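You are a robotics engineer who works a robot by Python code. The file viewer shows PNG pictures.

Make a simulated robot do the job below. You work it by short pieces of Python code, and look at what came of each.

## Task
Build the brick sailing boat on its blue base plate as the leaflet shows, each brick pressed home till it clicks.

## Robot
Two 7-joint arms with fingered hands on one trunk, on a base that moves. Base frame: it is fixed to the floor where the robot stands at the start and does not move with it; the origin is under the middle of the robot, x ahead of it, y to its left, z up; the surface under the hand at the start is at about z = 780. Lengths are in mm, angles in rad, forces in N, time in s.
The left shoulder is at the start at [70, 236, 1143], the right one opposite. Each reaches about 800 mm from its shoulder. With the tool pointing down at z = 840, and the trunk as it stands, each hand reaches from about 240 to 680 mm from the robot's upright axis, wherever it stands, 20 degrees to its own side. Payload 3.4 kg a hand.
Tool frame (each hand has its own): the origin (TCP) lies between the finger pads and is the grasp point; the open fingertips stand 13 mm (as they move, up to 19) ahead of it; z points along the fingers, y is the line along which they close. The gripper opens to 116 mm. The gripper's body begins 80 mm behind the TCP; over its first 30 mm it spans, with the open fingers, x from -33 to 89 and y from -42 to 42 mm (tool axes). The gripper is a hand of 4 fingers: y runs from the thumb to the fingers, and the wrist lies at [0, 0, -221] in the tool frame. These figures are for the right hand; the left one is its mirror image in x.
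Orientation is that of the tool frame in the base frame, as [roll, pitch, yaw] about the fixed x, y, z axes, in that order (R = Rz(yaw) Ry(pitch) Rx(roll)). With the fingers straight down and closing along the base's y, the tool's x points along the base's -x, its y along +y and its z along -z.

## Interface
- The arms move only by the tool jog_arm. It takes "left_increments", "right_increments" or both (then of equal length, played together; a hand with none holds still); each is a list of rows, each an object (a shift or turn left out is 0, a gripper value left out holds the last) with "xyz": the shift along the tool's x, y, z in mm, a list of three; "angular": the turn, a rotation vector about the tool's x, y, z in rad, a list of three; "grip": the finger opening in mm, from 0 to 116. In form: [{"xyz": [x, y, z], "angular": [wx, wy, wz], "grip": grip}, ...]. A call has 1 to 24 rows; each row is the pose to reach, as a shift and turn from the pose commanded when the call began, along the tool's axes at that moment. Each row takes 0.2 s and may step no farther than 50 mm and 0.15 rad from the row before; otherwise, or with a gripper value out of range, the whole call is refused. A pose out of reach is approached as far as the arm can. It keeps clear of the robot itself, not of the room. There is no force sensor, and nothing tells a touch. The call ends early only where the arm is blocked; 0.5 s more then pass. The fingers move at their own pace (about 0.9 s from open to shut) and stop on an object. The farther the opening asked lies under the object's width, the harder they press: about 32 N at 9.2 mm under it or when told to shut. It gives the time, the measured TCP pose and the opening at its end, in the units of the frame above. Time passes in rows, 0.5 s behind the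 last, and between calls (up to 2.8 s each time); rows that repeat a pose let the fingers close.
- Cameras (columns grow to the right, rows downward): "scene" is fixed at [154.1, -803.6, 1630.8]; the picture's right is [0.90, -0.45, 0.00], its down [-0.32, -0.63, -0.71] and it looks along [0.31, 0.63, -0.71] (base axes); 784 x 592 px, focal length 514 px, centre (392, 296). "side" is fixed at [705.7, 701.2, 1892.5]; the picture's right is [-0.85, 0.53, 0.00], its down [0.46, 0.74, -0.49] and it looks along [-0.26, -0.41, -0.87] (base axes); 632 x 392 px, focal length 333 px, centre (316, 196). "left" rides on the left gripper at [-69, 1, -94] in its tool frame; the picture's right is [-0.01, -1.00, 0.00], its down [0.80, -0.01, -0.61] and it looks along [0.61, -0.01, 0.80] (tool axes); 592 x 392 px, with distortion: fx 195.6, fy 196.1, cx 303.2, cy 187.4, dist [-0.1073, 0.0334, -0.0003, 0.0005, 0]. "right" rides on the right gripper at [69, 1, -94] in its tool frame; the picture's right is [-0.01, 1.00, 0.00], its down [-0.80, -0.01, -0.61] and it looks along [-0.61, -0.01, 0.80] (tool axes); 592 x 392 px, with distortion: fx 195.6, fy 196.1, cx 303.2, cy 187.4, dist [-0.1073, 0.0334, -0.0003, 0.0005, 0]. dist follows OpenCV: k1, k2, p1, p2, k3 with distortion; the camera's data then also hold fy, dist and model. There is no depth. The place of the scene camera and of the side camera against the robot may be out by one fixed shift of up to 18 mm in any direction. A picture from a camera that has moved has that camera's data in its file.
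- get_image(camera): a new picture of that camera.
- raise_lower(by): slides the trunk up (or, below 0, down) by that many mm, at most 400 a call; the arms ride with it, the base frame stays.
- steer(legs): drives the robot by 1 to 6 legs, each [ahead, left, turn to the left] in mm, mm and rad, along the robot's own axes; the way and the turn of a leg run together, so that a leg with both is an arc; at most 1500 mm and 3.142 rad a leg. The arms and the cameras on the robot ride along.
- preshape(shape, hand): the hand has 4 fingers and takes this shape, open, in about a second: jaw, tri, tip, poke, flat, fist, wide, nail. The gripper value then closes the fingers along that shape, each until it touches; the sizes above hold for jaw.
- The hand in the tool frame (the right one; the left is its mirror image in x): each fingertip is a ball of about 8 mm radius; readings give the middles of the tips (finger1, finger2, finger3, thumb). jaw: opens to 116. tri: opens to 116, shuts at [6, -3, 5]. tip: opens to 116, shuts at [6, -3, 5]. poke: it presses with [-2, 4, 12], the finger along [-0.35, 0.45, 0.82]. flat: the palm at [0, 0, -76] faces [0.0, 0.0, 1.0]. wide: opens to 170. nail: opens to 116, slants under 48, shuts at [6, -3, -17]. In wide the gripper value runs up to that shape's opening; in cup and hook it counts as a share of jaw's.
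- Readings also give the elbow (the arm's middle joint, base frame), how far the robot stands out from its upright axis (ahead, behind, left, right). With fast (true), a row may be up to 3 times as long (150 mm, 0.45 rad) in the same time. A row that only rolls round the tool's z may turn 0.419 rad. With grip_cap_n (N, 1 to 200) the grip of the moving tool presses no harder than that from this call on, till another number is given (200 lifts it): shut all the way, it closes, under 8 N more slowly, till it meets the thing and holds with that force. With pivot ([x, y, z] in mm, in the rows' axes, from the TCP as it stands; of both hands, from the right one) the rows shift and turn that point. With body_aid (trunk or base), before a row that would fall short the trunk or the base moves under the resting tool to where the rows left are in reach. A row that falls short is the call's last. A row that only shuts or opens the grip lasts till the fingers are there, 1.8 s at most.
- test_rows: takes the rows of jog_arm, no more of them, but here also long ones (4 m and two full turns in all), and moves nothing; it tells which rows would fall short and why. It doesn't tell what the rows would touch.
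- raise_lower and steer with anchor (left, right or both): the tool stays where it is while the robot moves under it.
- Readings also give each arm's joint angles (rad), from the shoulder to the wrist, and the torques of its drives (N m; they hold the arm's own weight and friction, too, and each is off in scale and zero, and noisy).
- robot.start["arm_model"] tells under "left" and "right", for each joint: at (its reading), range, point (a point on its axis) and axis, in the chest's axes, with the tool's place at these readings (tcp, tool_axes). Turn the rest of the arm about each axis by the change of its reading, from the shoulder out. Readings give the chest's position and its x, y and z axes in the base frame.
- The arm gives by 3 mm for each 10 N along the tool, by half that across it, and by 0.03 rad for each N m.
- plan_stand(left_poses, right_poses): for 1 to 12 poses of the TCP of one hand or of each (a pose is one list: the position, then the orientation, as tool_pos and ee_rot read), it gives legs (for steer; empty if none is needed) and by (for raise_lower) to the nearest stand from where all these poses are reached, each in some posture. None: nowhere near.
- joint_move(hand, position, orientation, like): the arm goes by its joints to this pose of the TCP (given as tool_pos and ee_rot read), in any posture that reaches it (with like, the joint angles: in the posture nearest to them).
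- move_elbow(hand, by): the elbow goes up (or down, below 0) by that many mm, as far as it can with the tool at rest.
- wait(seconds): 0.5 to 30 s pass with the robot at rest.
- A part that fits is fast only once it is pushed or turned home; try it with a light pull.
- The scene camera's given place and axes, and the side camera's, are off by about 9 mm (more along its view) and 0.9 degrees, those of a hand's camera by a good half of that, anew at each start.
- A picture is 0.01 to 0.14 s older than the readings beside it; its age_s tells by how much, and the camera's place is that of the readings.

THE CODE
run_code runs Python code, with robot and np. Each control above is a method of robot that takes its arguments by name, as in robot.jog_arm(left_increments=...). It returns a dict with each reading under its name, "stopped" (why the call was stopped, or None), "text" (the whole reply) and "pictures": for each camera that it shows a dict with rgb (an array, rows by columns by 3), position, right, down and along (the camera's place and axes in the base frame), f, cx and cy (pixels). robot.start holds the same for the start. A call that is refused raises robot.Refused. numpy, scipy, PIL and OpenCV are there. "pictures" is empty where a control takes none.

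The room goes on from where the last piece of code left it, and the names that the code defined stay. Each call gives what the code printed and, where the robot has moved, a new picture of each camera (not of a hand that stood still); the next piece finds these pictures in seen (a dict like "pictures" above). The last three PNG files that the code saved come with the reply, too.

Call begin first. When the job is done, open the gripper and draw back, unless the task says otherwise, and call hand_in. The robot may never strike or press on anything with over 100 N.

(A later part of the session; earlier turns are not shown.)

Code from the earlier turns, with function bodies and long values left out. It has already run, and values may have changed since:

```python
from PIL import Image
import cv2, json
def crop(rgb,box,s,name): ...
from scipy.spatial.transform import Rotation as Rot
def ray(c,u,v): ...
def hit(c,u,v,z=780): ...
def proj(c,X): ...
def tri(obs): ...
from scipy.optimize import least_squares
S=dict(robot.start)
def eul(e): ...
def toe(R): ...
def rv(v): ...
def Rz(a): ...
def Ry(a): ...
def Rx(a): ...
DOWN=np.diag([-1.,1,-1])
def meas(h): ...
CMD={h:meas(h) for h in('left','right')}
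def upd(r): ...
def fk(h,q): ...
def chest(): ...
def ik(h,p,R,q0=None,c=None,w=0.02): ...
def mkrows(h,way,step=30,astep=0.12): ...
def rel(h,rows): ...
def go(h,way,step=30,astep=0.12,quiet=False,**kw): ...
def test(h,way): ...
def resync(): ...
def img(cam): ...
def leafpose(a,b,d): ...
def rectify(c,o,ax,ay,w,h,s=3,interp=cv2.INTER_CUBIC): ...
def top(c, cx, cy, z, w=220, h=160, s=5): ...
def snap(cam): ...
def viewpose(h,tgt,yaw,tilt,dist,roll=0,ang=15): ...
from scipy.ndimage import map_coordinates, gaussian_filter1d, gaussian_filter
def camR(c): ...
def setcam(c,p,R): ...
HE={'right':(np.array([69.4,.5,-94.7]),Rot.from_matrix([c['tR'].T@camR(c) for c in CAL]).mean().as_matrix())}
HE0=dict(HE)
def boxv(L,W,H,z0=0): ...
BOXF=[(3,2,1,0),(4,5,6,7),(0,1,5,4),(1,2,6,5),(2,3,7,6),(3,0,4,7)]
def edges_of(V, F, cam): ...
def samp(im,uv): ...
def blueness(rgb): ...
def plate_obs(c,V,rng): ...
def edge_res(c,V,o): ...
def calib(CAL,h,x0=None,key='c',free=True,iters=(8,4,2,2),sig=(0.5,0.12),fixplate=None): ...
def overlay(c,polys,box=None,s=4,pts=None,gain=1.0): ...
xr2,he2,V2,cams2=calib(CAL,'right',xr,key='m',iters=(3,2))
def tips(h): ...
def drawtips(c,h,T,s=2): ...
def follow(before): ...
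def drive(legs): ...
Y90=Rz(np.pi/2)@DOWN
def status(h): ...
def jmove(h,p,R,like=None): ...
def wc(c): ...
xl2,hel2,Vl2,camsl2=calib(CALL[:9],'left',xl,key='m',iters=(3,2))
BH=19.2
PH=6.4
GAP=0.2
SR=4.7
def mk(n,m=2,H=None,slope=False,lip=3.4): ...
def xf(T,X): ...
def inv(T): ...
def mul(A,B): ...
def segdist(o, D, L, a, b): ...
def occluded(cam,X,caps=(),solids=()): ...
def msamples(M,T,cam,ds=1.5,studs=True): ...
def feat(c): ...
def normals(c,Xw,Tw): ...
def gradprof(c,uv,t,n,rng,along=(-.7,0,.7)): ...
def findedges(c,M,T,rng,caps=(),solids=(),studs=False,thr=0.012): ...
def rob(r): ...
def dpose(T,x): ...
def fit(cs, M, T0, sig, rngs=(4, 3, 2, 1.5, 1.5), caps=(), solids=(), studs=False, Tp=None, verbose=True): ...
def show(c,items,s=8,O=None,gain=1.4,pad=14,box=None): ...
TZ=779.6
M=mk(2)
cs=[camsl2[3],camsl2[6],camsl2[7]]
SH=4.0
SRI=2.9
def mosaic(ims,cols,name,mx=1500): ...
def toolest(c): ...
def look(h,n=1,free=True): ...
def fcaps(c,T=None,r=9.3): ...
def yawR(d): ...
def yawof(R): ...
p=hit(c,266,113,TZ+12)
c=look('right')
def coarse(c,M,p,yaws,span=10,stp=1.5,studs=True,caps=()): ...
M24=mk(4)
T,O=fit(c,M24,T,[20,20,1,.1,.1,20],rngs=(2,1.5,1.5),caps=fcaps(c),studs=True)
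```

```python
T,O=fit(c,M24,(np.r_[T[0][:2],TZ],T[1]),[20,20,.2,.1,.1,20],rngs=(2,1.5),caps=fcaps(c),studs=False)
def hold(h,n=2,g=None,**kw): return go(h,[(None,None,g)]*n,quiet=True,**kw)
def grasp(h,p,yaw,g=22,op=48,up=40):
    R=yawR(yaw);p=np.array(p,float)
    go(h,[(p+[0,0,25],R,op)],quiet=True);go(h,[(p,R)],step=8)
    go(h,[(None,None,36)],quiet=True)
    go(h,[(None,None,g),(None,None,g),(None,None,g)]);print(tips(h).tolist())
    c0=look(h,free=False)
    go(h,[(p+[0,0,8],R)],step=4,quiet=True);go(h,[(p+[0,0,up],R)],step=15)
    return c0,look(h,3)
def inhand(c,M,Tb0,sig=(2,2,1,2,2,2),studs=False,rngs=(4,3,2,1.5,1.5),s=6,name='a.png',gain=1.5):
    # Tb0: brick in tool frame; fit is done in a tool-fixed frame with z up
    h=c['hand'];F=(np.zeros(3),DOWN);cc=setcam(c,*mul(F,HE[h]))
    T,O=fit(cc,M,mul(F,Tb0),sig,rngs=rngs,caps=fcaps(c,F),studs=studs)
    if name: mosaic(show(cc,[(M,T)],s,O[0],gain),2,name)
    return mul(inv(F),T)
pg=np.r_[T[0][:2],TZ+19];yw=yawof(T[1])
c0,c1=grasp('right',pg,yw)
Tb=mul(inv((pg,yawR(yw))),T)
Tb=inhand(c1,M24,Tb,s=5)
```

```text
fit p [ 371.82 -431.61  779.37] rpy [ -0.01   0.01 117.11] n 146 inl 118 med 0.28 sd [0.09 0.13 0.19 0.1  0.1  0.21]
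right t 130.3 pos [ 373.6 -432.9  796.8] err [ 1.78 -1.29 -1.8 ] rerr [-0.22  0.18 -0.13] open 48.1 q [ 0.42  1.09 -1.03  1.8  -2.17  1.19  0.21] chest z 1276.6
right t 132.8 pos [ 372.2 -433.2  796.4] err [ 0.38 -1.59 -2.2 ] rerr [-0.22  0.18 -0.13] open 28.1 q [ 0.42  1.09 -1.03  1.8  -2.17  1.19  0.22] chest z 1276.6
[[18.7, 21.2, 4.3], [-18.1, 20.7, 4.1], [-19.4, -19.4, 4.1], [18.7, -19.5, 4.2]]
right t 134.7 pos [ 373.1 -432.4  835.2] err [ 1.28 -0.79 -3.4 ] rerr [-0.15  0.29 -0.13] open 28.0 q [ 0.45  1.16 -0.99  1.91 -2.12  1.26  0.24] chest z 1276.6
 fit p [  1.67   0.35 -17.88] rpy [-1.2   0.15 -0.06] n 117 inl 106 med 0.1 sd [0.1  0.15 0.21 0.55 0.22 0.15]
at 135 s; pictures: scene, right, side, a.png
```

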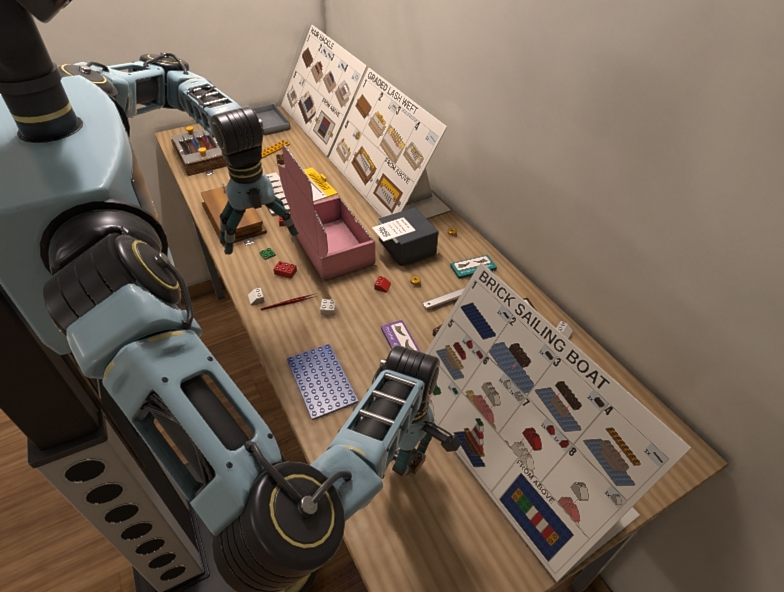

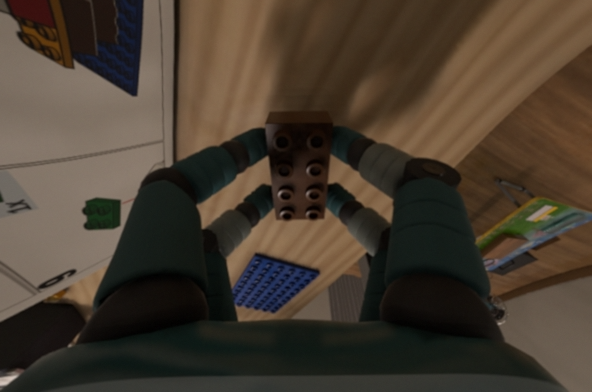

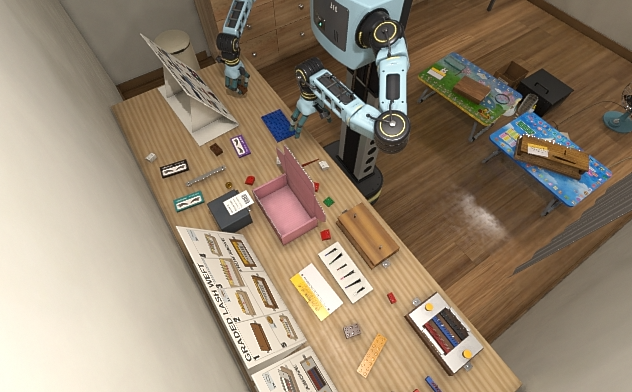

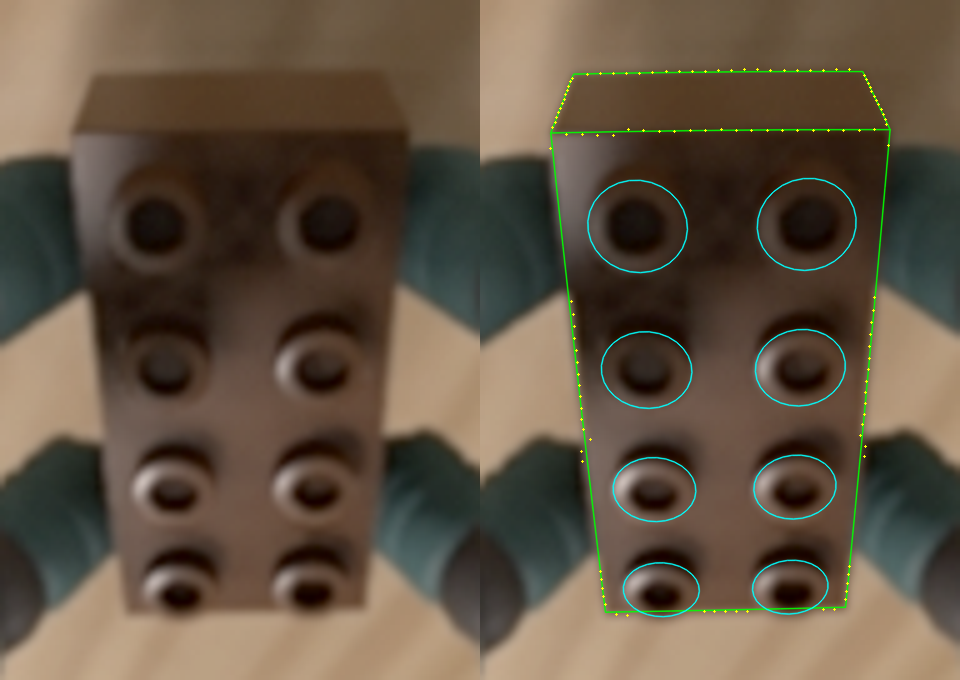

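```python
GAP=0.3
MOD={'b24':mk(4),'b23a':mk(3),'b23b':mk(3),'or':mk(8,H=PH),'r23':mk(3),'rs1':mk(2,slope=True),'w22':mk(2),'ws1':mk(2,slope=True),'r12':mk(1),'rs2':mk(2,slope=True),'ws2':mk(2,slope=True),'gr':mk(2,H=PH)}
TGT={'b24':(0,0),'b23a':(-24,19.2),'b23b':(24,19.2),'or':(0,38.4),'r23':(-8,44.8),'rs1':(32,44.8),'w22':(-16,64),'ws1':(16,64),'r12':(-24,83.2),'rs2':(0,83.2),'ws2':(-16,102.4),'gr':(-32,121.6)}
def tgt(k): return (np.array([TGT[k][0],0,TGT[k][1]],float),np.eye(3))
PLACED=[]
PV=boxv(159.7,95.7,0.02,-0.02)
PL=(np.array([313,-190,786.]),Rz(np.radians(-92.5)))
def plate_pts(c,P,rng,caps,solids):
    V=xf(P,PV);o=plate_obs(c,V,rng)
    if len(o)==0: return np.zeros((0,3)),np.zeros((0,2)),np.zeros((0,2)),np.zeros(0)
    a=o[:,0].astype(int);b=o[:,1].astype(int);X=PV[a]+o[:,2:3]*(PV[b]-PV[a])
    ok=~occluded(c['position'],xf(P,X),caps,solids)
    return X[ok],o[ok,3:5],o[ok,5:7],np.full(ok.sum(),1.6)
def joint(moms,key=None,Tb=None,h=None,sigb=(1,1,1,1,1,1),rngs=(4,2.5,1.5,1.5),freeT=None,verbose=True,prng=None,useplaced=True,studs=False,sigp=(10,10,.7,5)):
    # moms: list of dict hand->picture. held brick key with pose Tb in tool h, or a free brick with pose freeT in the plate frame
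    global PL
    idx={};n=10
    for i,m in enumerate(moms):
        for hh in m: idx[i,hh]=n;n+=6
    P0=PL;x=np.zeros(n)
    sig=np.r_[sigp,sigb,np.tile([.8,.8,.8,.3,.3,.5],(n-10)//6)]
    def state(x):
        P=(P0[0]+x[:3],Rz(np.radians(x[3]))@P0[1]);TT={k:dpose(moms[k[0]][k[1]]['T'],x[j:j+6]) for k,j in idx.items()}
        cams={k:setcam(moms[k[0]][k[1]],*mul(T,HE[k[1]])) for k,T in TT.items()}
        B=None;W={}
        if key:
            B=dpose(Tb if freeT is None else freeT,x[4:10])
            for i in range(len(moms)): W[i]=mul(TT[i,h],B) if freeT is None else mul(P,B)
        return P,TT,cams,B,W
    for m in moms:
        for c in m.values(): feat(c)
    for it,rng in enumerate(rngs):
        P,TT,cams,B,W=state(x);OB=[]
        for (i,hh),c in cams.items():
            caps=sum([fcaps(moms[i][k],TT[i,k]) for k in moms[i]],[])
            objs=[(k,mul(P,tgt(k))) for k in PLACED if k!=key]+([(key,W[i])] if key else [])
            def sol(skip,mg): return [(xf(T,MOD[k]['V']),MOD[k]['F'],(mg if (k!=key or freeT is not None) else .6)) for k,T in objs if k!=skip]
            OB.append((i,hh,'P',plate_pts(c,P,(prng if prng and it==0 else max(rng,2)),caps,sol(None,2))))
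            if prng and it==0: continue
            for k,T in objs:
                if k!=key and not useplaced: continue
                o=findedges(c,MOD[k],T,rng,caps,sol(k,-.02),studs and k==key)
                if k==key: OB.append((i,hh,'B',o))
                else: OB.append((i,hh,'S',(xf(tgt(k),o[0]),o[1],o[2],o[3]*.7)))
        OB=[o for o in OB if len(o[3][0])]
        def res(x):
            P,TT,cams,B,W=state(x)
            return [((proj(cams[i,hh],xf(W[i] if t=='B' else P,o[0]))-o[1])*o[2]).sum(1) for i,hh,t,o in OB]
        w=np.concatenate([o[3][3] for o in OB]);sc_=max(.3,(prng if prng and it==0 else rng)*.2)
        s=least_squares(lambda x:np.r_[rob(np.concatenate(res(x))/sc_)*w*.6,x/sig],x,max_nfev=25);x=s.x
    P,TT,cams,B,W=state(x);PL=P
    out=dict(P=P,TT=TT,cams=cams,B=B,W=W,OB=OB,last=len(moms)-1,key=key)
    if verbose:
        st={}
        for (i,hh,t,o),r in zip(OB,res(x)): st.setdefault((i,hh[0],t),[]).append(r)
        print(' '.join('%d%s%s:%d/%.2f'%(*k,len(np.concatenate(v)),np.median(abs(np.concatenate(v)))) for k,v in st.items()))
        print(' plate',P[0],round(yawof(P[1]),2))
    if key:
        def relv(x):
            P,TT,cams,B,W=state(x);E=mul(inv(mul(P,tgt(key))),W[len(moms)-1])
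            if E[1][0,0]<0: E=(E[0],E[1]@Rz(np.pi))
            return np.r_[E[0],np.degrees(toe(E[1]))]
        e=relv(x);J=np.array([(relv(x+1e-3*d)-e)/1e-3 for d in np.eye(n)]).T;C=J@np.linalg.inv(s.jac.T@s.jac)@J.T
        out['e']=e
        if verbose: print(' REL',key,e,'sd',np.sqrt(np.diag(C)))
    return out
def showj(J,name='a.png',s=5,pad=22,gain=1.5,moms=None,raw=True):
    ims=[]
    for (i,hh),c in J['cams'].items():
        if i not in (moms or [J['last']]): continue
        items=[(MOD[J['key']],J['W'][i])] if J['key'] else [(dict(V=PV,F=BOXF,studs=[]),J['P'])]
        pts=np.vstack([o[3][1] for o in J['OB'] if o[0]==i and o[1]==hh])
        uv=proj(c,xf(items[0][1],items[0][0]['V']));sz=max(np.ptp(uv,axis=0))+2*pad
        a,b=show(c,items,max(2,int(round(s*120/sz))),(None,pts),gain,pad);ims+=[a,b] if raw else [b]
    mosaic(ims,4 if len(ims)==4 else min(3,len(ims)),name)
def toolfor(key,Tb,dz,flip):
    W=mul(PL,tgt(key));W=(W[0]+[0,0,dz],W[1]@(Rz(np.pi) if flip else np.eye(3)));return mul(W,inv(Tb))
Tb=inhand(c1,MOD['b24'],Tb,name=None)
Tb=(Tb[0],DOWN.T@Rz(np.radians(yawof(DOWN@Tb[1]))))
p,R=toolfor('b24',Tb,25,True);print(p,yawof(R@DOWN))
go('right',[([340,-330,870],R),(p+[0,0,30],R),(p,R)])
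OBSL=Y90@Ry(np.radians(20))
go('left',[([305,-30,900],OBSL),([PL[0][0]+4,PL[0][1]+120,835],OBSL)])
m0={'right':look('right',3),'left':look('left',3)}
J=joint([m0],'b24',Tb,'right',prng=10);showj(J)
```

```text
fit p [  1.53   0.33 -17.55] rpy [-1.32  0.12 -0.07] n 116 inl 107 med 0.11 sd [0.1  0.15 0.19 0.54 0.2  0.15]
[ 313.26 -191.54  828.55] 87.57278910898142
right t 137.6 pos [ 312.6 -188.6  828.5] err [-0.66  2.94 -0.05] rerr [ 0.05 -0.09  0.12] open 27.7 q [ 0.46  0.53 -1.2   1.96 -2.53  1.63  1.26] chest z 1276.7
left t 140.2 pos [316.6 -70.  834.2] err [-0.4  0.  -0.8] rerr [ 0.06  0.09 -0.1 ] open 115.9 q [ 0.75  0.77 -1.51  2.02  0.91 -1.04 -1.86] chest z 1276.7
0rP:42/0.07 0rB:114/0.15 0lP:78/0.04 0lB:111/0.18
 plate [ 312.01 -190.37  785.62] -91.73
 REL b24 [-0.26  1.09 27.99  0.45 -1.05 -1.25] sd [0.21 0.19 0.2  0.45 0.22 0.15]
at 140 s; pictures: scene, right, left, side, a.png
```

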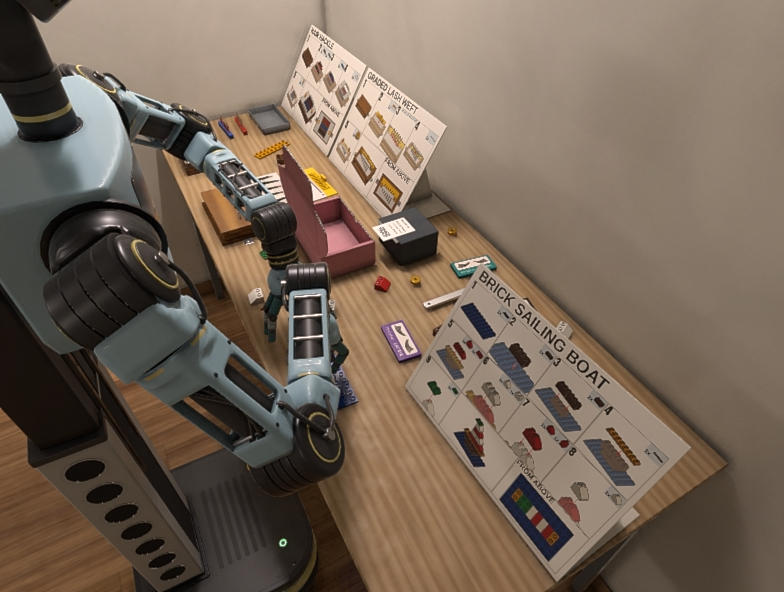

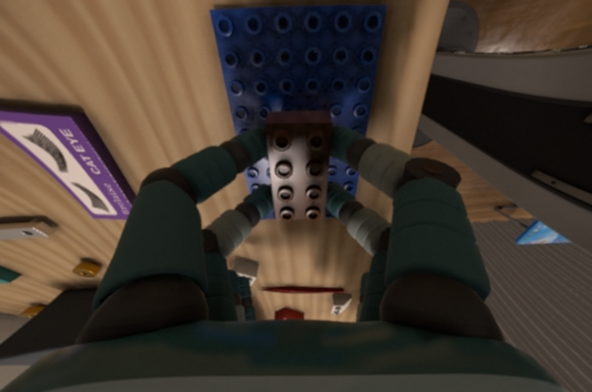

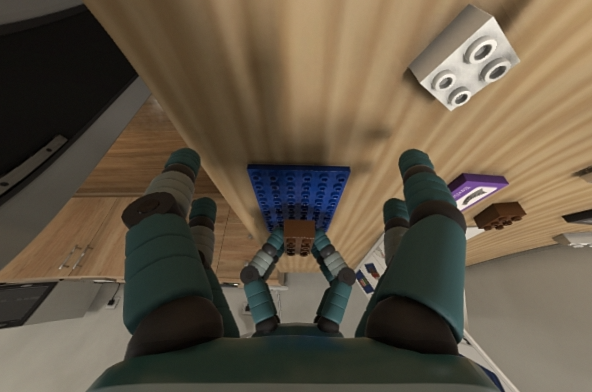

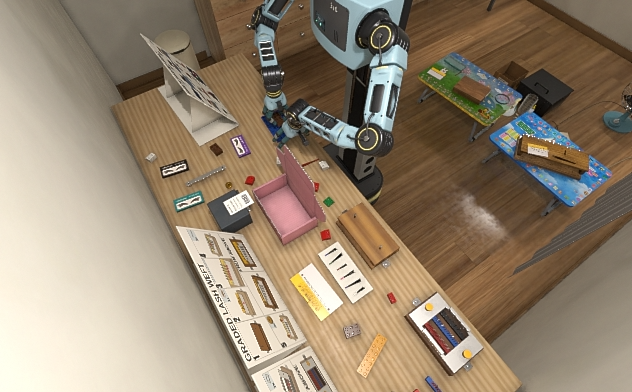

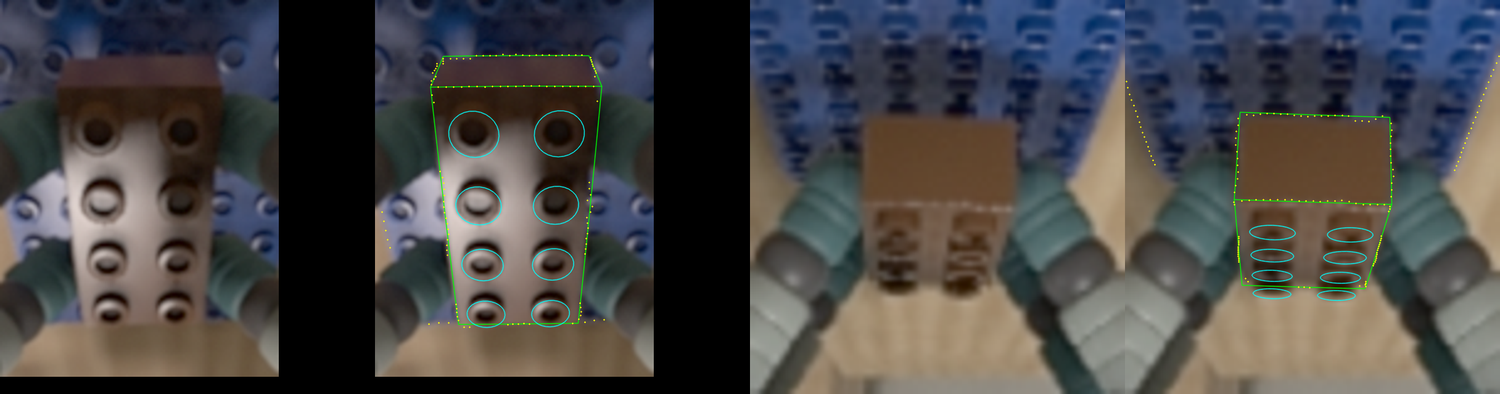

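```python
PV=boxv(159.7,95.7,6.4,-6.4)
def plate_pts(c,P,rng,caps,solids):
    V=xf(P,PV);o=plate_obs(c,V,rng)
    if len(o)==0: return np.zeros((0,3)),np.zeros((0,2)),np.zeros((0,2)),np.zeros(0)
    a=o[:,0].astype(int);b=o[:,1].astype(int);X=PV[a]+o[:,2:3]*(PV[b]-PV[a])
    cl=xf(inv(P),c['position']);mid=(PV[a]+PV[b])/2;nrm=mid*[1,1,0];nrm/=np.linalg.norm(nrm,axis=1)[:,None]
    D=cl-X;out=(D*nrm).sum(1);ang=np.degrees(np.arctan2(out,D[:,2]));graz=np.degrees(np.arcsin(out/np.linalg.norm(D,axis=1)))
    ok=~occluded(c['position'],xf(P,X),caps,solids)&(ang>-55)&~((graz>3)&(graz<25))
    return X[ok],o[ok,3:5],o[ok,5:7],np.full(ok.sum(),1.6)
J=joint([m0],'b24',Tb,'right',prng=6)
c=J['cams'][0,'left']
mosaic(show(c,[(MOD['b24'],J['W'][0]),(dict(V=PV,F=BOXF,studs=[]),J['P'])],6,None,1.5,6),2,'a.png')
J=joint([{'right':m0['right']}],'b24',Tb,'right',prng=6)
```

```text
0rP:42/0.08 0rB:113/0.19 0lP:83/0.04 0lB:109/0.17
 plate [ 311.96 -190.91  785.47] -91.72
 REL b24 [-0.4   1.12 27.77  0.42 -1.18 -1.32] sd [0.2  0.19 0.17 0.45 0.21 0.15]
0rP:42/0.07 0rB:116/0.18
 plate [ 311.32 -190.17  785.25] -91.2
 REL b24 [-0.34  0.94 27.81  0.16 -1.03 -1.15] sd [0.22 0.26 0.29 0.67 0.27 0.21]
at 140 s; pictures: a.png
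```

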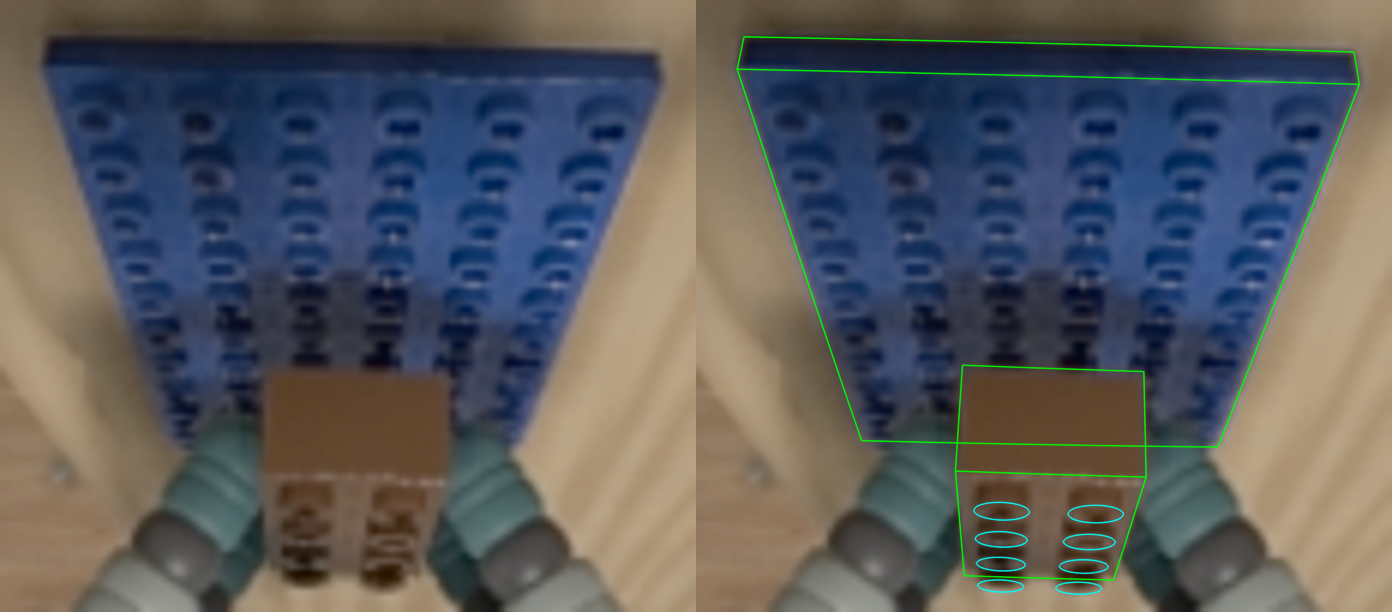

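```python
T1=inhand(c1,MOD['b24'],Tb,name=None);T2=inhand(m0['right'],MOD['b24'],T1,name=None,rngs=(1.5,1.5));T3=inhand(m0['right'],MOD['b24'],T1,name=None,rngs=(1.5,1.5),studs=True)
cc=setcam(c1,*HE['right']);cc2=setcam(m0['right'],*HE['right'])
box=[255,100,345,230]
mosaic([overlay(cc,[],box,6,gain=1.6),overlay(cc2,[],box,6,gain=1.6),overlay(cc2,[(xf(T1,MOD['b24']['V']),BOXF)],box,6,gain=1.6)],3,'a.png')
J=joint([m0],'b24',T1,'right',rngs=(2,1.5,1.5),sigb=(.3,.3,.3,.5,.3,.3))
```

```text
fit p [  1.52   0.36 -17.53] rpy [-1.21  0.12 -0.05] n 116 inl 106 med 0.11 sd [0.1  0.15 0.18 0.53 0.2  0.15]
 fit p [  0.55   0.64 -16.14] rpy [-0.53  1.01 -0.1 ] n 113 inl 82 med 0.16 sd [0.12 0.2  0.25 0.77 0.21 0.2 ]
 fit p [  0.65   0.79 -16.44] rpy [0.12 0.95 0.05] n 304 inl 198 med 0.32 sd [0.12 0.15 0.19 0.47 0.21 0.16]
0rP:41/0.06 0rB:117/0.41 0lP:83/0.05 0lB:106/0.18
 plate [ 311.97 -190.95  785.26] -91.71
 REL b24 [-0.99  1.35 27.33  0.96 -0.33 -1.12] sd [0.21 0.19 0.17 0.4  0.22 0.15]
at 140 s; pictures: a.png
```

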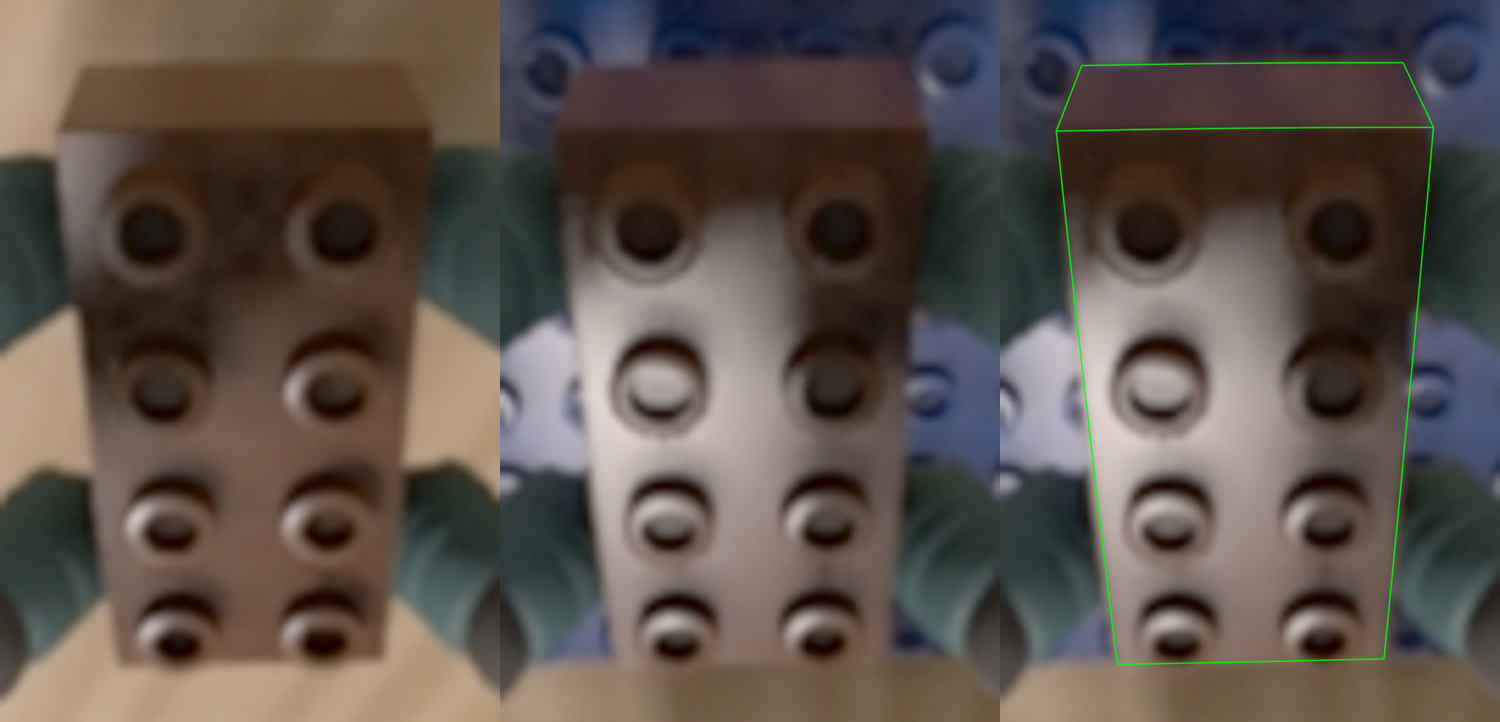

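```python
def skewtest(c,V,label):
    o=plate_obs(c,V,2);s=np.arange(-5,5.01,.25);q=o[:,None,3:5]+s[None,:,None]*o[:,None,5:7]
    R=samp(c['rgb'][...,0].astype(float),q);ok=(R[:,0]<45)&(R[:,-1]>120)
    out=[]
    for gam in (.5,1,1.5,2.2):
        pr=((R[ok]/255)**gam).mean(0);g=np.maximum(np.diff(pr),0);ss=(s[1:]+s[:-1])/2;m=(g*ss).sum()/g.sum();v=(g*(ss-m)**2).sum()/g.sum()
        out.append((gam,round(m,2),round(np.sqrt(v),2),round((g*(ss-m)**3).sum()/g.sum()/v**1.5,2)))
    print(label,ok.sum(),[tuple(float(y) for y in x) for x in out])
    return R[ok].mean(0)
for i in (3,6,9): a=skewtest(cams2[i],V2,'R%d'%i)
print(a[::2])
for i in (1,3,7): b=skewtest(camsl2[i],Vl2,'L%d'%i)
print(b[::2])
# width of the same held brick against two backgrounds, for several scales
def setgam(g):
    global feat
    def feat(c):
        if c.get('fg')!=g:
            f=(c['rgb'].astype(float)/255+.01)**g;f=f/(g*0.35**(g-1))*.85
            c['feat']=np.stack([gaussian_filter(f[...,i],0.5) for i in range(3)],-1);c['fg']=g
        return c['feat']
for g in (.5,1,1.6,2.2):
    setgam(g);print(g);inhand(c1,MOD['b24'],T1,name=None,rngs=(1.5,1.5));inhand(m0['right'],MOD['b24'],T1,name=None,rngs=(1.5,1.5))
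```

```text
R3 17 [(0.5, -0.61, 1.84, 0.44), (1.0, -0.21, 1.85, 0.33), (1.5, 0.15, 1.82, 0.26), (2.2, 0.57, 1.78, 0.21)]
R6 39 [(0.5, -0.31, 1.49, 0.22), (1.0, -0.04, 1.48, 0.07), (1.5, 0.2, 1.44, 0.0), (2.2, 0.5, 1.36, -0.02)]
R9 52 [(0.5, -0.21, 1.81, 0.16), (1.0, 0.17, 1.78, 0.18), (1.5, 0.5, 1.74, 0.21), (2.2, 0.89, 1.68, 0.25)]
[ 29.08  29.71  30.8   32.1   33.56  35.33  38.05  43.19  52.28  64.86  79.83  94.17 105.68 114.05 119.46 123.18 125.83 128.18 130.33 132.27 133.89]
L1 76 [(0.5, -0.25, 1.55, 0.51), (1.0, 0.11, 1.54, 0.54), (1.5, 0.42, 1.53, 0.6), (2.2, 0.77, 1.5, 0.69)]
L3 26 [(0.5, -0.54, 1.68, 0.29), (1.0, -0.09, 1.64, 0.28), (1.5, 0.28, 1.61, 0.33), (2.2, 0.68, 1.56, 0.45)]
L7 16 [(0.5, -0.83, 1.82, 0.44), (1.0, -0.43, 1.86, 0.25), (1.5, -0.08, 1.86, 0.13), (2.2, 0.34, 1.83, 0.05)]
[ 33.41  31.31  31.9   37.18  45.05  53.36  59.62  65.56  73.31  87.13 106.03 124.66 138.28 146.27 150.11 151.92 153.35 155.04 156.87 158.68 160.1 ]
0.5
 fit p [  1.52   0.33 -17.53] rpy [-1.32  0.12 -0.07] n 116 inl 107 med 0.1 sd [0.1  0.15 0.18 0.54 0.2  0.15]
 fit p [  0.55   0.64 -16.14] rpy [-0.53  1.01 -0.1 ] n 113 inl 82 med 0.16 sd [0.12 0.2  0.25 0.76 0.21 0.2 ]
1
 fit p [  1.39   0.34 -17.18] rpy [-1.33  0.1  -0.05] n 117 inl 108 med 0.08 sd [0.11 0.15 0.18 0.54 0.23 0.15]
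 fit p [  0.88   0.88 -16.61] rpy [0.52 0.6  0.01] n 116 inl 87 med 0.21 sd [0.17 0.24 0.28 0.92 0.3  0.23]
1.6
 fit p [  1.21   0.38 -16.77] rpy [-1.24  0.17 -0.02] n 119 inl 113 med 0.07 sd [0.13 0.15 0.19 0.54 0.31 0.15]
 fit p [  1.55   0.65 -17.42] rpy [-0.1  -0.33  0.03] n 97 inl 72 med 0.23 sd [0.23 0.43 0.32 1.49 0.54 0.24]
2.2
 fit p [  1.     0.44 -16.33] rpy [-1.06  0.65 -0.  ] n 92 inl 89 med 0.07 sd [0.14 0.16 0.21 0.57 0.39 0.15]
 fit p [  1.48   0.69 -17.45] rpy [-0.25 -0.5  -0.21] n 59 inl 46 med 0.19 sd [0.31 0.51 0.41 1.79 1.08 0.3 ]
at 140 s; pictures: none, as the robot has not moved
```

```python
setgam(1.1)
def correct(h,J,dz,tilt=0.7,gain=1.0):
    # move so that the held brick stands dz over its seat
    e=J['e'];P=J['P'];i=J['last'];cw=J['W'][i][0];T=J['TT'][i,h]
    dR=P[1]@eul(np.radians([e[3]*tilt,e[4]*tilt,e[5]*gain])).T@P[1].T
    dp=dR@(T[0]-cw)+cw-T[0]+P[1]@np.array([-e[0]*gain,-e[1]*gain,dz-e[2]])
    return CMD[h][0]+dp,dR@CMD[h][1]
def both(n=3,free=False): return {'right':look('right',n,free),'left':look('left',n,free)}
Tb=inhand(c1,MOD['b24'],Tb,name=None)
J=joint([m0],'b24',Tb,'right',sigb=(.5,.5,.5,.7,.5,.5))
go('right',[correct('right',J,14)],step=6);m1=both()
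J=joint([m0,m1],'b24',Tb,'right',sigb=(.5,.5,.5,.7,.5,.5))
go('right',[correct('right',J,6.5)],step=4);m2=both()
J=joint([m0,m1,m2],'b24',Tb,'right',sigb=(.5,.5,.5,.7,.5,.5));showj(J)
```

```text
fit p [  1.36   0.37 -17.11] rpy [-1.22  0.1  -0.03] n 117 inl 110 med 0.08 sd [0.12 0.15 0.18 0.54 0.24 0.15]
0rP:42/0.07 0rB:116/0.23 0lP:83/0.04 0lB:108/0.22
 plate [ 311.99 -190.95  785.3 ] -91.71
 REL b24 [-0.74  1.31 27.52  0.99 -0.52 -1.18] sd [0.22 0.2  0.18 0.48 0.26 0.18]
right t 141.6 pos [ 312.7 -193.   817. ] err [ 0.71 -1.22  1.76] rerr [-0.29 -0.25 -0.01] open 28.0 q [ 0.45  0.53 -1.22  1.93 -2.53  1.59  1.23] chest z 1276.7
0rP:43/0.07 0rB:107/0.27 0lP:83/0.04 0lB:111/0.22 1rP:51/0.18 1rB:118/0.18 1lP:73/0.05 1lB:111/0.20
 plate [ 311.9  -191.01  785.4 ] -91.66
 REL b24 [ 0.66  0.77 14.79  0.57 -0.82  0.15] sd [0.21 0.16 0.21 0.39 0.25 0.15]
right t 142.6 pos [ 311.2 -190.9  806.7] err [-0.15  0.37 -0.24] rerr [-0.3  -0.36  0.14] open 28.0 q [ 0.45  0.53 -1.22  1.9  -2.53  1.55  1.22] chest z 1276.7
0rP:43/0.07 0rB:107/0.29 0lP:83/0.04 0lB:112/0.21 1rP:51/0.18 1rB:117/0.13 1lP:74/0.05 1lB:112/0.20 2rP:43/0.16 2rB:115/0.11 2lP:65/0.04 2lB:117/0.22
 plate [ 311.97 -190.93  785.43] -91.63
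 REL b24 [0.52 0.01 5.51 0.12 0.12 0.18] sd [0.26 0.13 0.19 0.34 0.23 0.15]
at 143 s; pictures: scene, right, side, a.png
```

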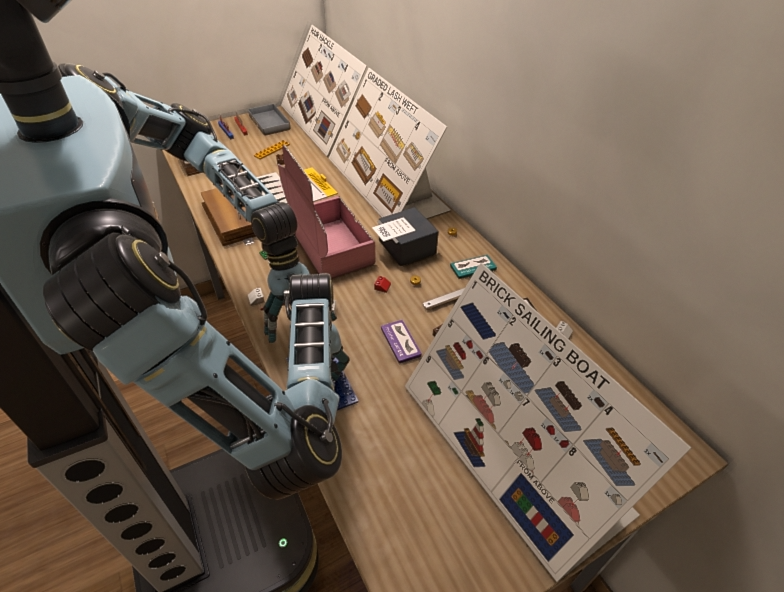

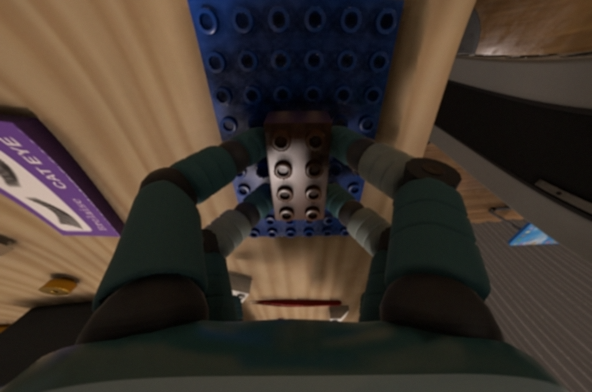

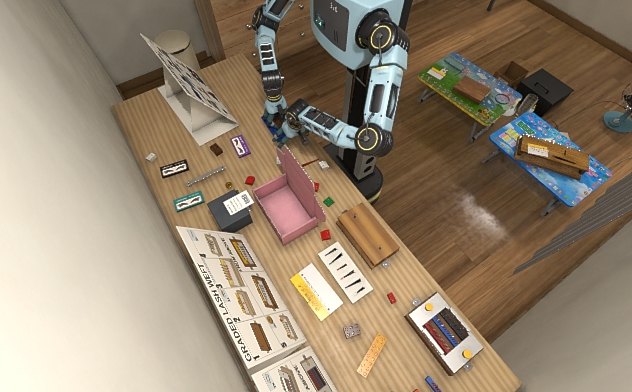

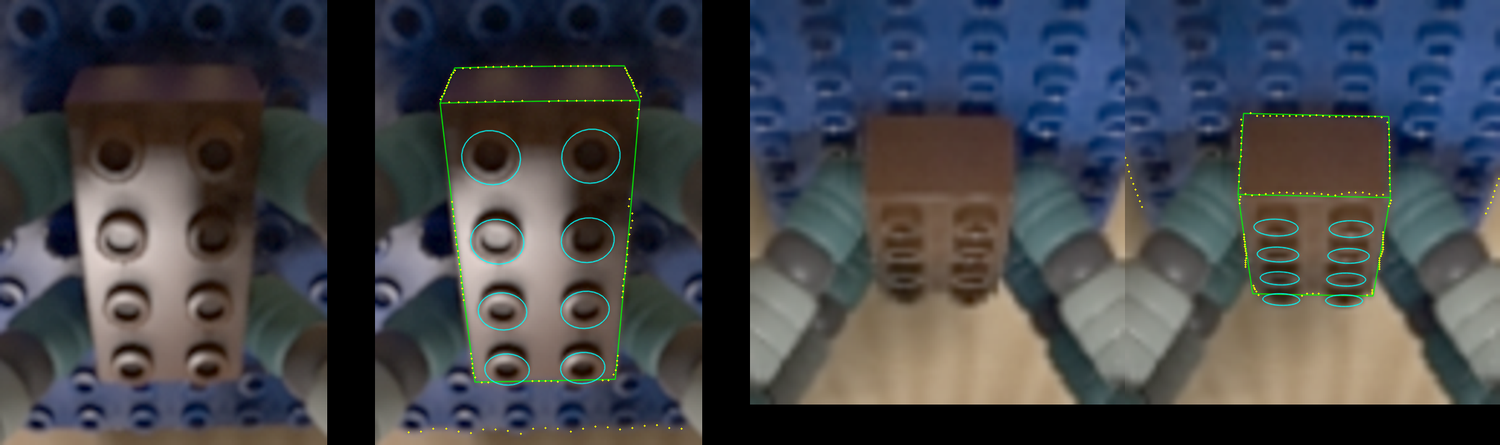

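```python
import inspect
def plate_pts(c,P,rng,caps,solids):
    V=xf(P,PV);o=plate_obs(c,V,rng)
    if len(o)==0: return np.zeros((0,3)),np.zeros((0,2)),np.zeros((0,2)),np.zeros(0)
    a=o[:,0].astype(int);b=o[:,1].astype(int);X=PV[a]+o[:,2:3]*(PV[b]-PV[a])
    cl=xf(inv(P),c['position']);mid=(PV[a]+PV[b])/2;nrm=mid*[1,1,0];nrm/=np.linalg.norm(nrm,axis=1)[:,None]
    D=cl-X;out=(D*nrm).sum(1);ang=np.degrees(np.arctan2(out,D[:,2]));graz=np.degrees(np.arcsin(out/np.linalg.norm(D,axis=1)))
    ok=~occluded(c['position'],xf(P,X),caps,solids)&(ang>-42)&~((graz>3)&(graz<25))
    return X[ok],o[ok,3:5],o[ok,5:7],np.full(ok.sum(),1.6)
def jac(h):
    q=np.array(S[h+'_joint angles']);p,R,_=fk(h,q)
    return np.array([(fk(h,q+1e-4*d)[0]-p)/1e-4/1000 for d in np.eye(7)])
def torq(h): return np.array(S[h+'_joint torques'])
def force(h,t0):
    Jm=jac(h);return -np.linalg.lstsq(Jm,torq(h)-t0,rcond=None)[0]
J=joint([m0,m1,m2],'b24',Tb,'right',sigb=(.5,.5,.5,.7,.5,.5));Tb=J['B']
t0=torq('right')
p,R=correct('right',J,0,gain=.7);ms=[]
for dz in (3,1,-1,-4):
    go('right',[(p+[0,0,dz],R)],step=1.5,quiet=True);m=both();ms.append(m)
    print('cmd dz',dz,'tool-cmd',m['right']['T'][0]-CMD['right'][0],'F',force('right',t0),'tips z',tips('right')[:,2])
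    J=joint([m],'b24',Tb,'right',sigb=(.5,.5,1,.7,.5,.5),sigp=(.3,.3,.2,.1))
showj(J)
```

```text
0rP:37/0.06 0rB:107/0.30 0lP:83/0.04 0lB:110/0.19 1rP:23/0.06 1rB:117/0.13 1lP:73/0.04 1lB:113/0.21 2rP:20/0.04 2rB:115/0.11 2lP:64/0.05 2lB:117/0.25
 plate [ 312.01 -191.21  785.37] -91.63
 REL b24 [-0.28 -0.01  5.62  0.17  0.28  0.22] sd [0.54 0.14 0.21 0.37 0.25 0.14]
cmd dz 3 tool-cmd [0.19 0.72 1.19] F [ 1.64  2.4  -0.96] tips z [4.3 3.6 3.5 4.2]
0rP:20/0.05 0rB:115/0.12 0lP:59/0.05 0lB:115/0.18
 plate [ 311.98 -191.25  785.38] -91.63
 REL b24 [-1.83 -0.06  3.97 -0.09  0.1   0.14] sd [0.55 0.17 0.24 0.5  0.3  0.18]
cmd dz 1 tool-cmd [0.01 0.71 2.68] F [0.86 0.34 5.41] tips z [4.3 3.6 3.5 4.2]
0rP:20/0.07 0rB:117/0.13 0lP:61/0.03 0lB:114/0.16
 plate [ 311.91 -191.28  785.4 ] -91.61
 REL b24 [-1.7  -0.03  3.77 -0.02  0.01  0.09] sd [0.53 0.15 0.23 0.47 0.28 0.18]
cmd dz -1 tool-cmd [0.14 1.01 4.34] F [-1.45  0.47 10.5 ] tips z [4.3 3.6 3.5 4.2]
0rP:20/0.07 0rB:115/0.13 0lP:59/0.04 0lB:117/0.20
 plate [ 311.88 -191.33  785.43] -91.6
 REL b24 [-2.11  0.1   3.47  0.19  0.02 -0.06] sd [0.54 0.17 0.23 0.51 0.27 0.18]
cmd dz -4 tool-cmd [-0.71  0.88  5.8 ] F [ 0.13  0.27 16.84] tips z [4.3 3.6 3.5 4.2]
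0rP:20/0.07 0rB:123/0.10 0lP:57/0.04 0lB:124/0.16
 plate [ 311.7  -191.3   785.39] -91.57
 REL b24 [-1.86  0.06  2.89  0.05  0.11  0.03] sd [0.52 0.16 0.23 0.47 0.27 0.18]
at 146 s; pictures: scene, right, side, a.png
```

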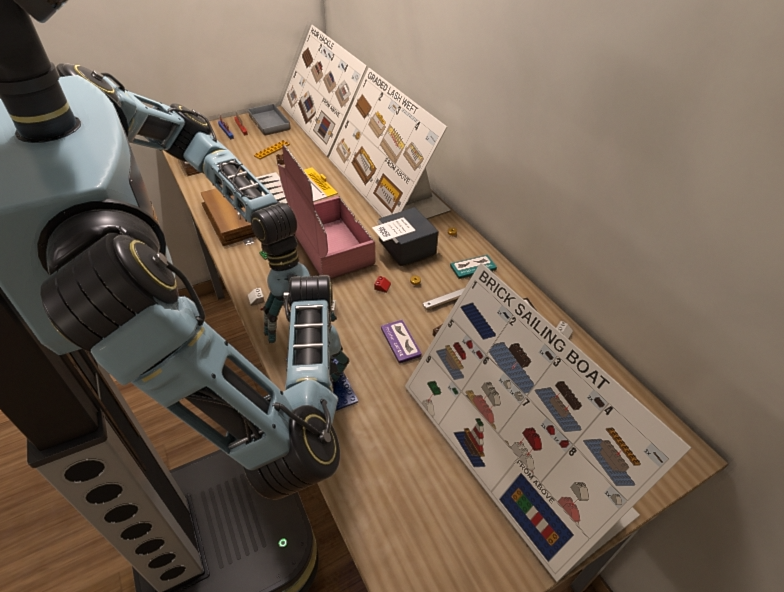

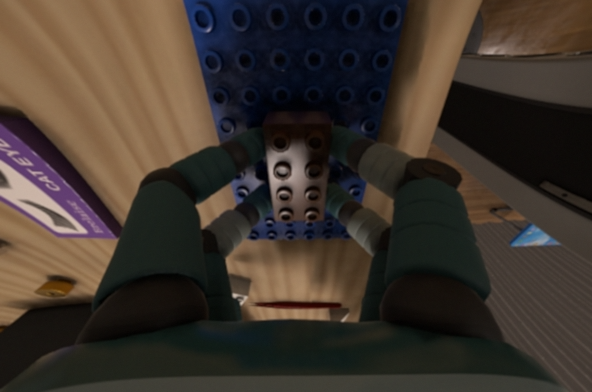

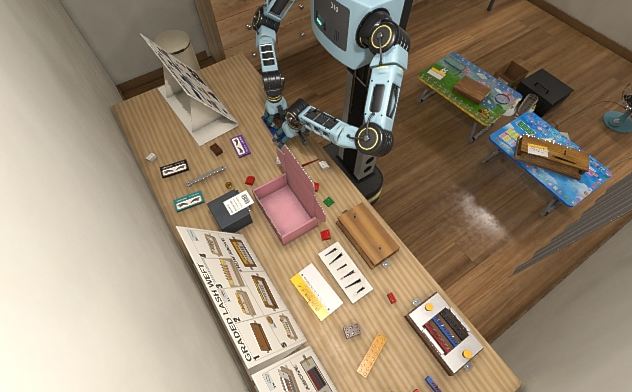

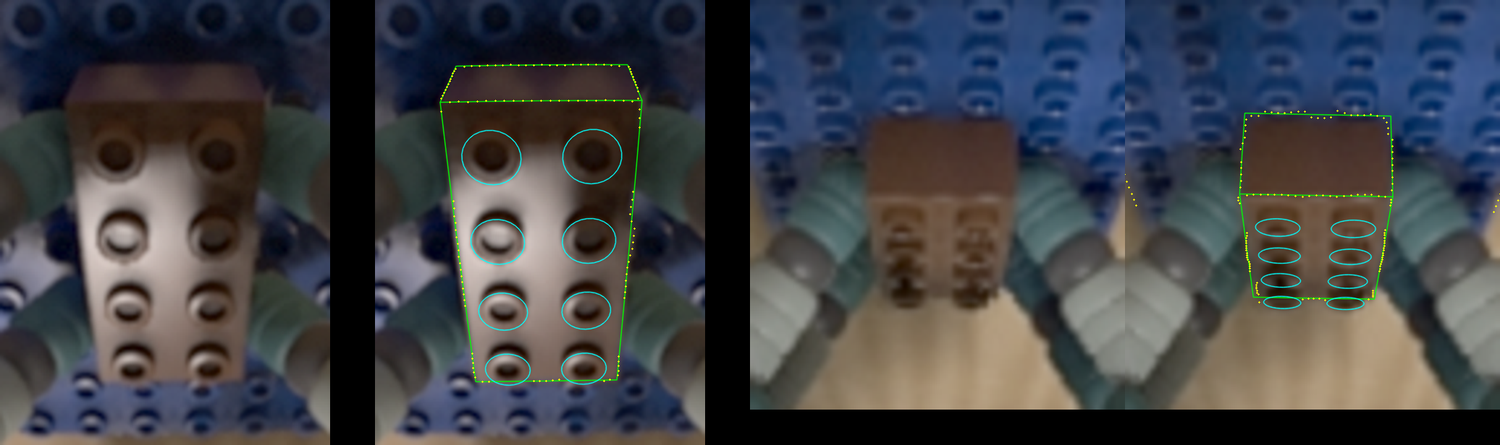

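```python
go('right',[(p+[0,0,1],R)],step=2,quiet=True)
PST=np.array([[(i-4.5)*16,(j-2.5)*16,0] for i in range(10) for j in range(6)])
def studpatch(c,P,st,z=SH,half=8,s=4):
    return rectify(c,xf(P,st+[-half,-half,z]),P[1][:,0],P[1][:,1],2*half,2*half,s,cv2.INTER_LINEAR)
def ringfit(c,P,st,z=None,rng=2.5):
    # centre of the dark hole / light rim, by radial correlation on the plane of the stud tops
    z=SH if z is None else z
    pa=studpatch(c,P,st,z).astype(np.float32);g=pa[...,2]-pa[...,0]*.8;g=gaussian_filter(g,1)
    gy,gx=np.gradient(g);yy,xx=np.mgrid[-20:21,-20:21];r=np.hypot(xx,yy)/4+1e-6;k=np.exp(-.5*((r-SRI)/.45)**2)
    kx=(k*xx/4/r).astype(np.float32);ky=(k*yy/4/r).astype(np.float32)
    sc_=(cv2.filter2D(gx,-1,kx)+cv2.filter2D(gy,-1,ky))/k.sum();n=int(rng*4);sub=sc_[32-n:32+n,32-n:32+n]
    j,i=np.unravel_index(np.argmax(sub),sub.shape);j+=32-n;i+=32-n
    di=.5*(sc_[j,i-1]-sc_[j,i+1])/(sc_[j,i-1]-2*sc_[j,i]+sc_[j,i+1]);dj=.5*(sc_[j-1,i]-sc_[j+1,i])/(sc_[j-1,i]-2*sc_[j,i]+sc_[j+1,i])
    return np.array([(i+di-31.5)/4,(j+dj-31.5)/4]),sc_[j,i]
def studstats(c,P,caps=(),solids=(),amax=40):
    out=[];cl=xf(inv(P),c['position']);an=np.linspace(0,2*np.pi,8,endpoint=False);u=np.c_[np.cos(an),np.sin(an),0*an]*5
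    for st in PST:
        D=cl-st;a=np.degrees(np.arctan2(np.hypot(*D[:2]),D[2]));X=xf(P,st+[0,0,SH]+u);uv=proj(c,X)
        if a>amax or uv.min()<2 or uv[:,0].max()>590 or uv[:,1].max()>390 or occluded(c['position'],X,caps,solids).any():continue
        d,q=ringfit(c,P,st);out.append([*st[:2],*d,q,*(D[:2]/D[2])])
    return np.array(out)
for nm,cs,xx in (('R',cams2,xr2),('L',camsl2,xl2)):
    Pp=(xx[6:9],Rz(xx[9]/100-np.pi/2));A=[]
    for cc in cs:
        o=studstats(cc,Pp);A.append(o);print(nm,len(o),np.median(o[:,2:5],0),np.std(o[:,2:4],0))
    A=np.vstack(A);print('slope',np.polyfit(A[:,5],A[:,2],1),np.polyfit(A[:,6],A[:,3],1))
cc=J['cams'][0,'right'];o=studstats(cc,J['P'],fcaps(m['right'],J['TT'][0,'right']),[(xf(J['W'][0],MOD['b24']['V']),BOXF,1)],45);print(o)
```

```text
R 54 [-0.43  0.06  2.27] [1.98 0.36]
R 59 [-0.45  0.39  1.77] [0.27 0.24]
R 59 [-0.13 -0.21  2.02] [0.36 0.17]
R 59 [-0.27  0.17  2.09] [0.29 0.21]
R 60 [-0.16  0.3   1.99] [0.3  0.22]
R 60 [-0.18  0.03  1.77] [0.41 0.23]
R 54 [-0.28  0.22  2.07] [0.22 0.36]
R 54 [-0.34 -0.11  2.3 ] [0.25 0.12]
R 60 [-0.4  -0.23  3.08] [0.32 0.16]
R 60 [-0.4  -0.04  2.08] [0.29 0.16]
R 56 [-0.38 -0.19  2.02] [1.1  0.48]
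R 54 [-0.29  0.12  2.34] [0.27 0.15]
slope [-0.57 -0.14] [-0.63  0.  ]
L 60 [0.   0.05 2.27] [0.47 0.39]
L 58 [0.14 0.25 2.61] [0.46 0.23]
L 60 [-0.22 -0.25  3.06] [0.38 0.18]
L 59 [0.02 0.2  2.38] [ 1.33 17.41]
L 60 [-0.08  0.06  2.62] [0.31 0.16]
L 60 [-0.07  0.05  1.99] [0.4  0.26]
L 51 [-0.05  0.16  2.6 ] [0.4  0.24]
L 60 [-0.29  0.16  2.84] [0.29 0.16]
L 60 [-0.26 -0.02  2.68] [0.4  0.22]
slope [-0.84 -0.17] [-1.82  0.08]
[[ 40.   -40.    -1.59  -0.36   2.24   0.19   0.36]
 [ 40.   -24.    -1.51  -0.16   1.83   0.19   0.21]
 [ 40.    -8.    -1.35   0.02   1.56   0.19   0.06]
 [ 40.     8.    -1.41  -0.12   1.62   0.19  -0.08]
 [ 40.    24.    -1.63   0.09   1.95   0.19  -0.23]
 [ 40.    40.    -1.87   0.37   2.71   0.19  -0.38]
 [ 56.   -40.    -1.52  -0.37   2.72   0.05   0.36]
 [ 56.   -24.    -1.54  -0.12   2.98   0.05   0.21]
 [ 56.    -8.    -1.44  -0.02   2.45   0.05   0.06]
 [ 56.     8.    -1.43  -0.03   2.75   0.05  -0.08]
 [ 56.    24.    -1.57   0.07   2.87   0.05  -0.23]
 [ 56.    40.    -1.68   0.31   3.42   0.05  -0.38]]
at 147 s; pictures: scene, side
```

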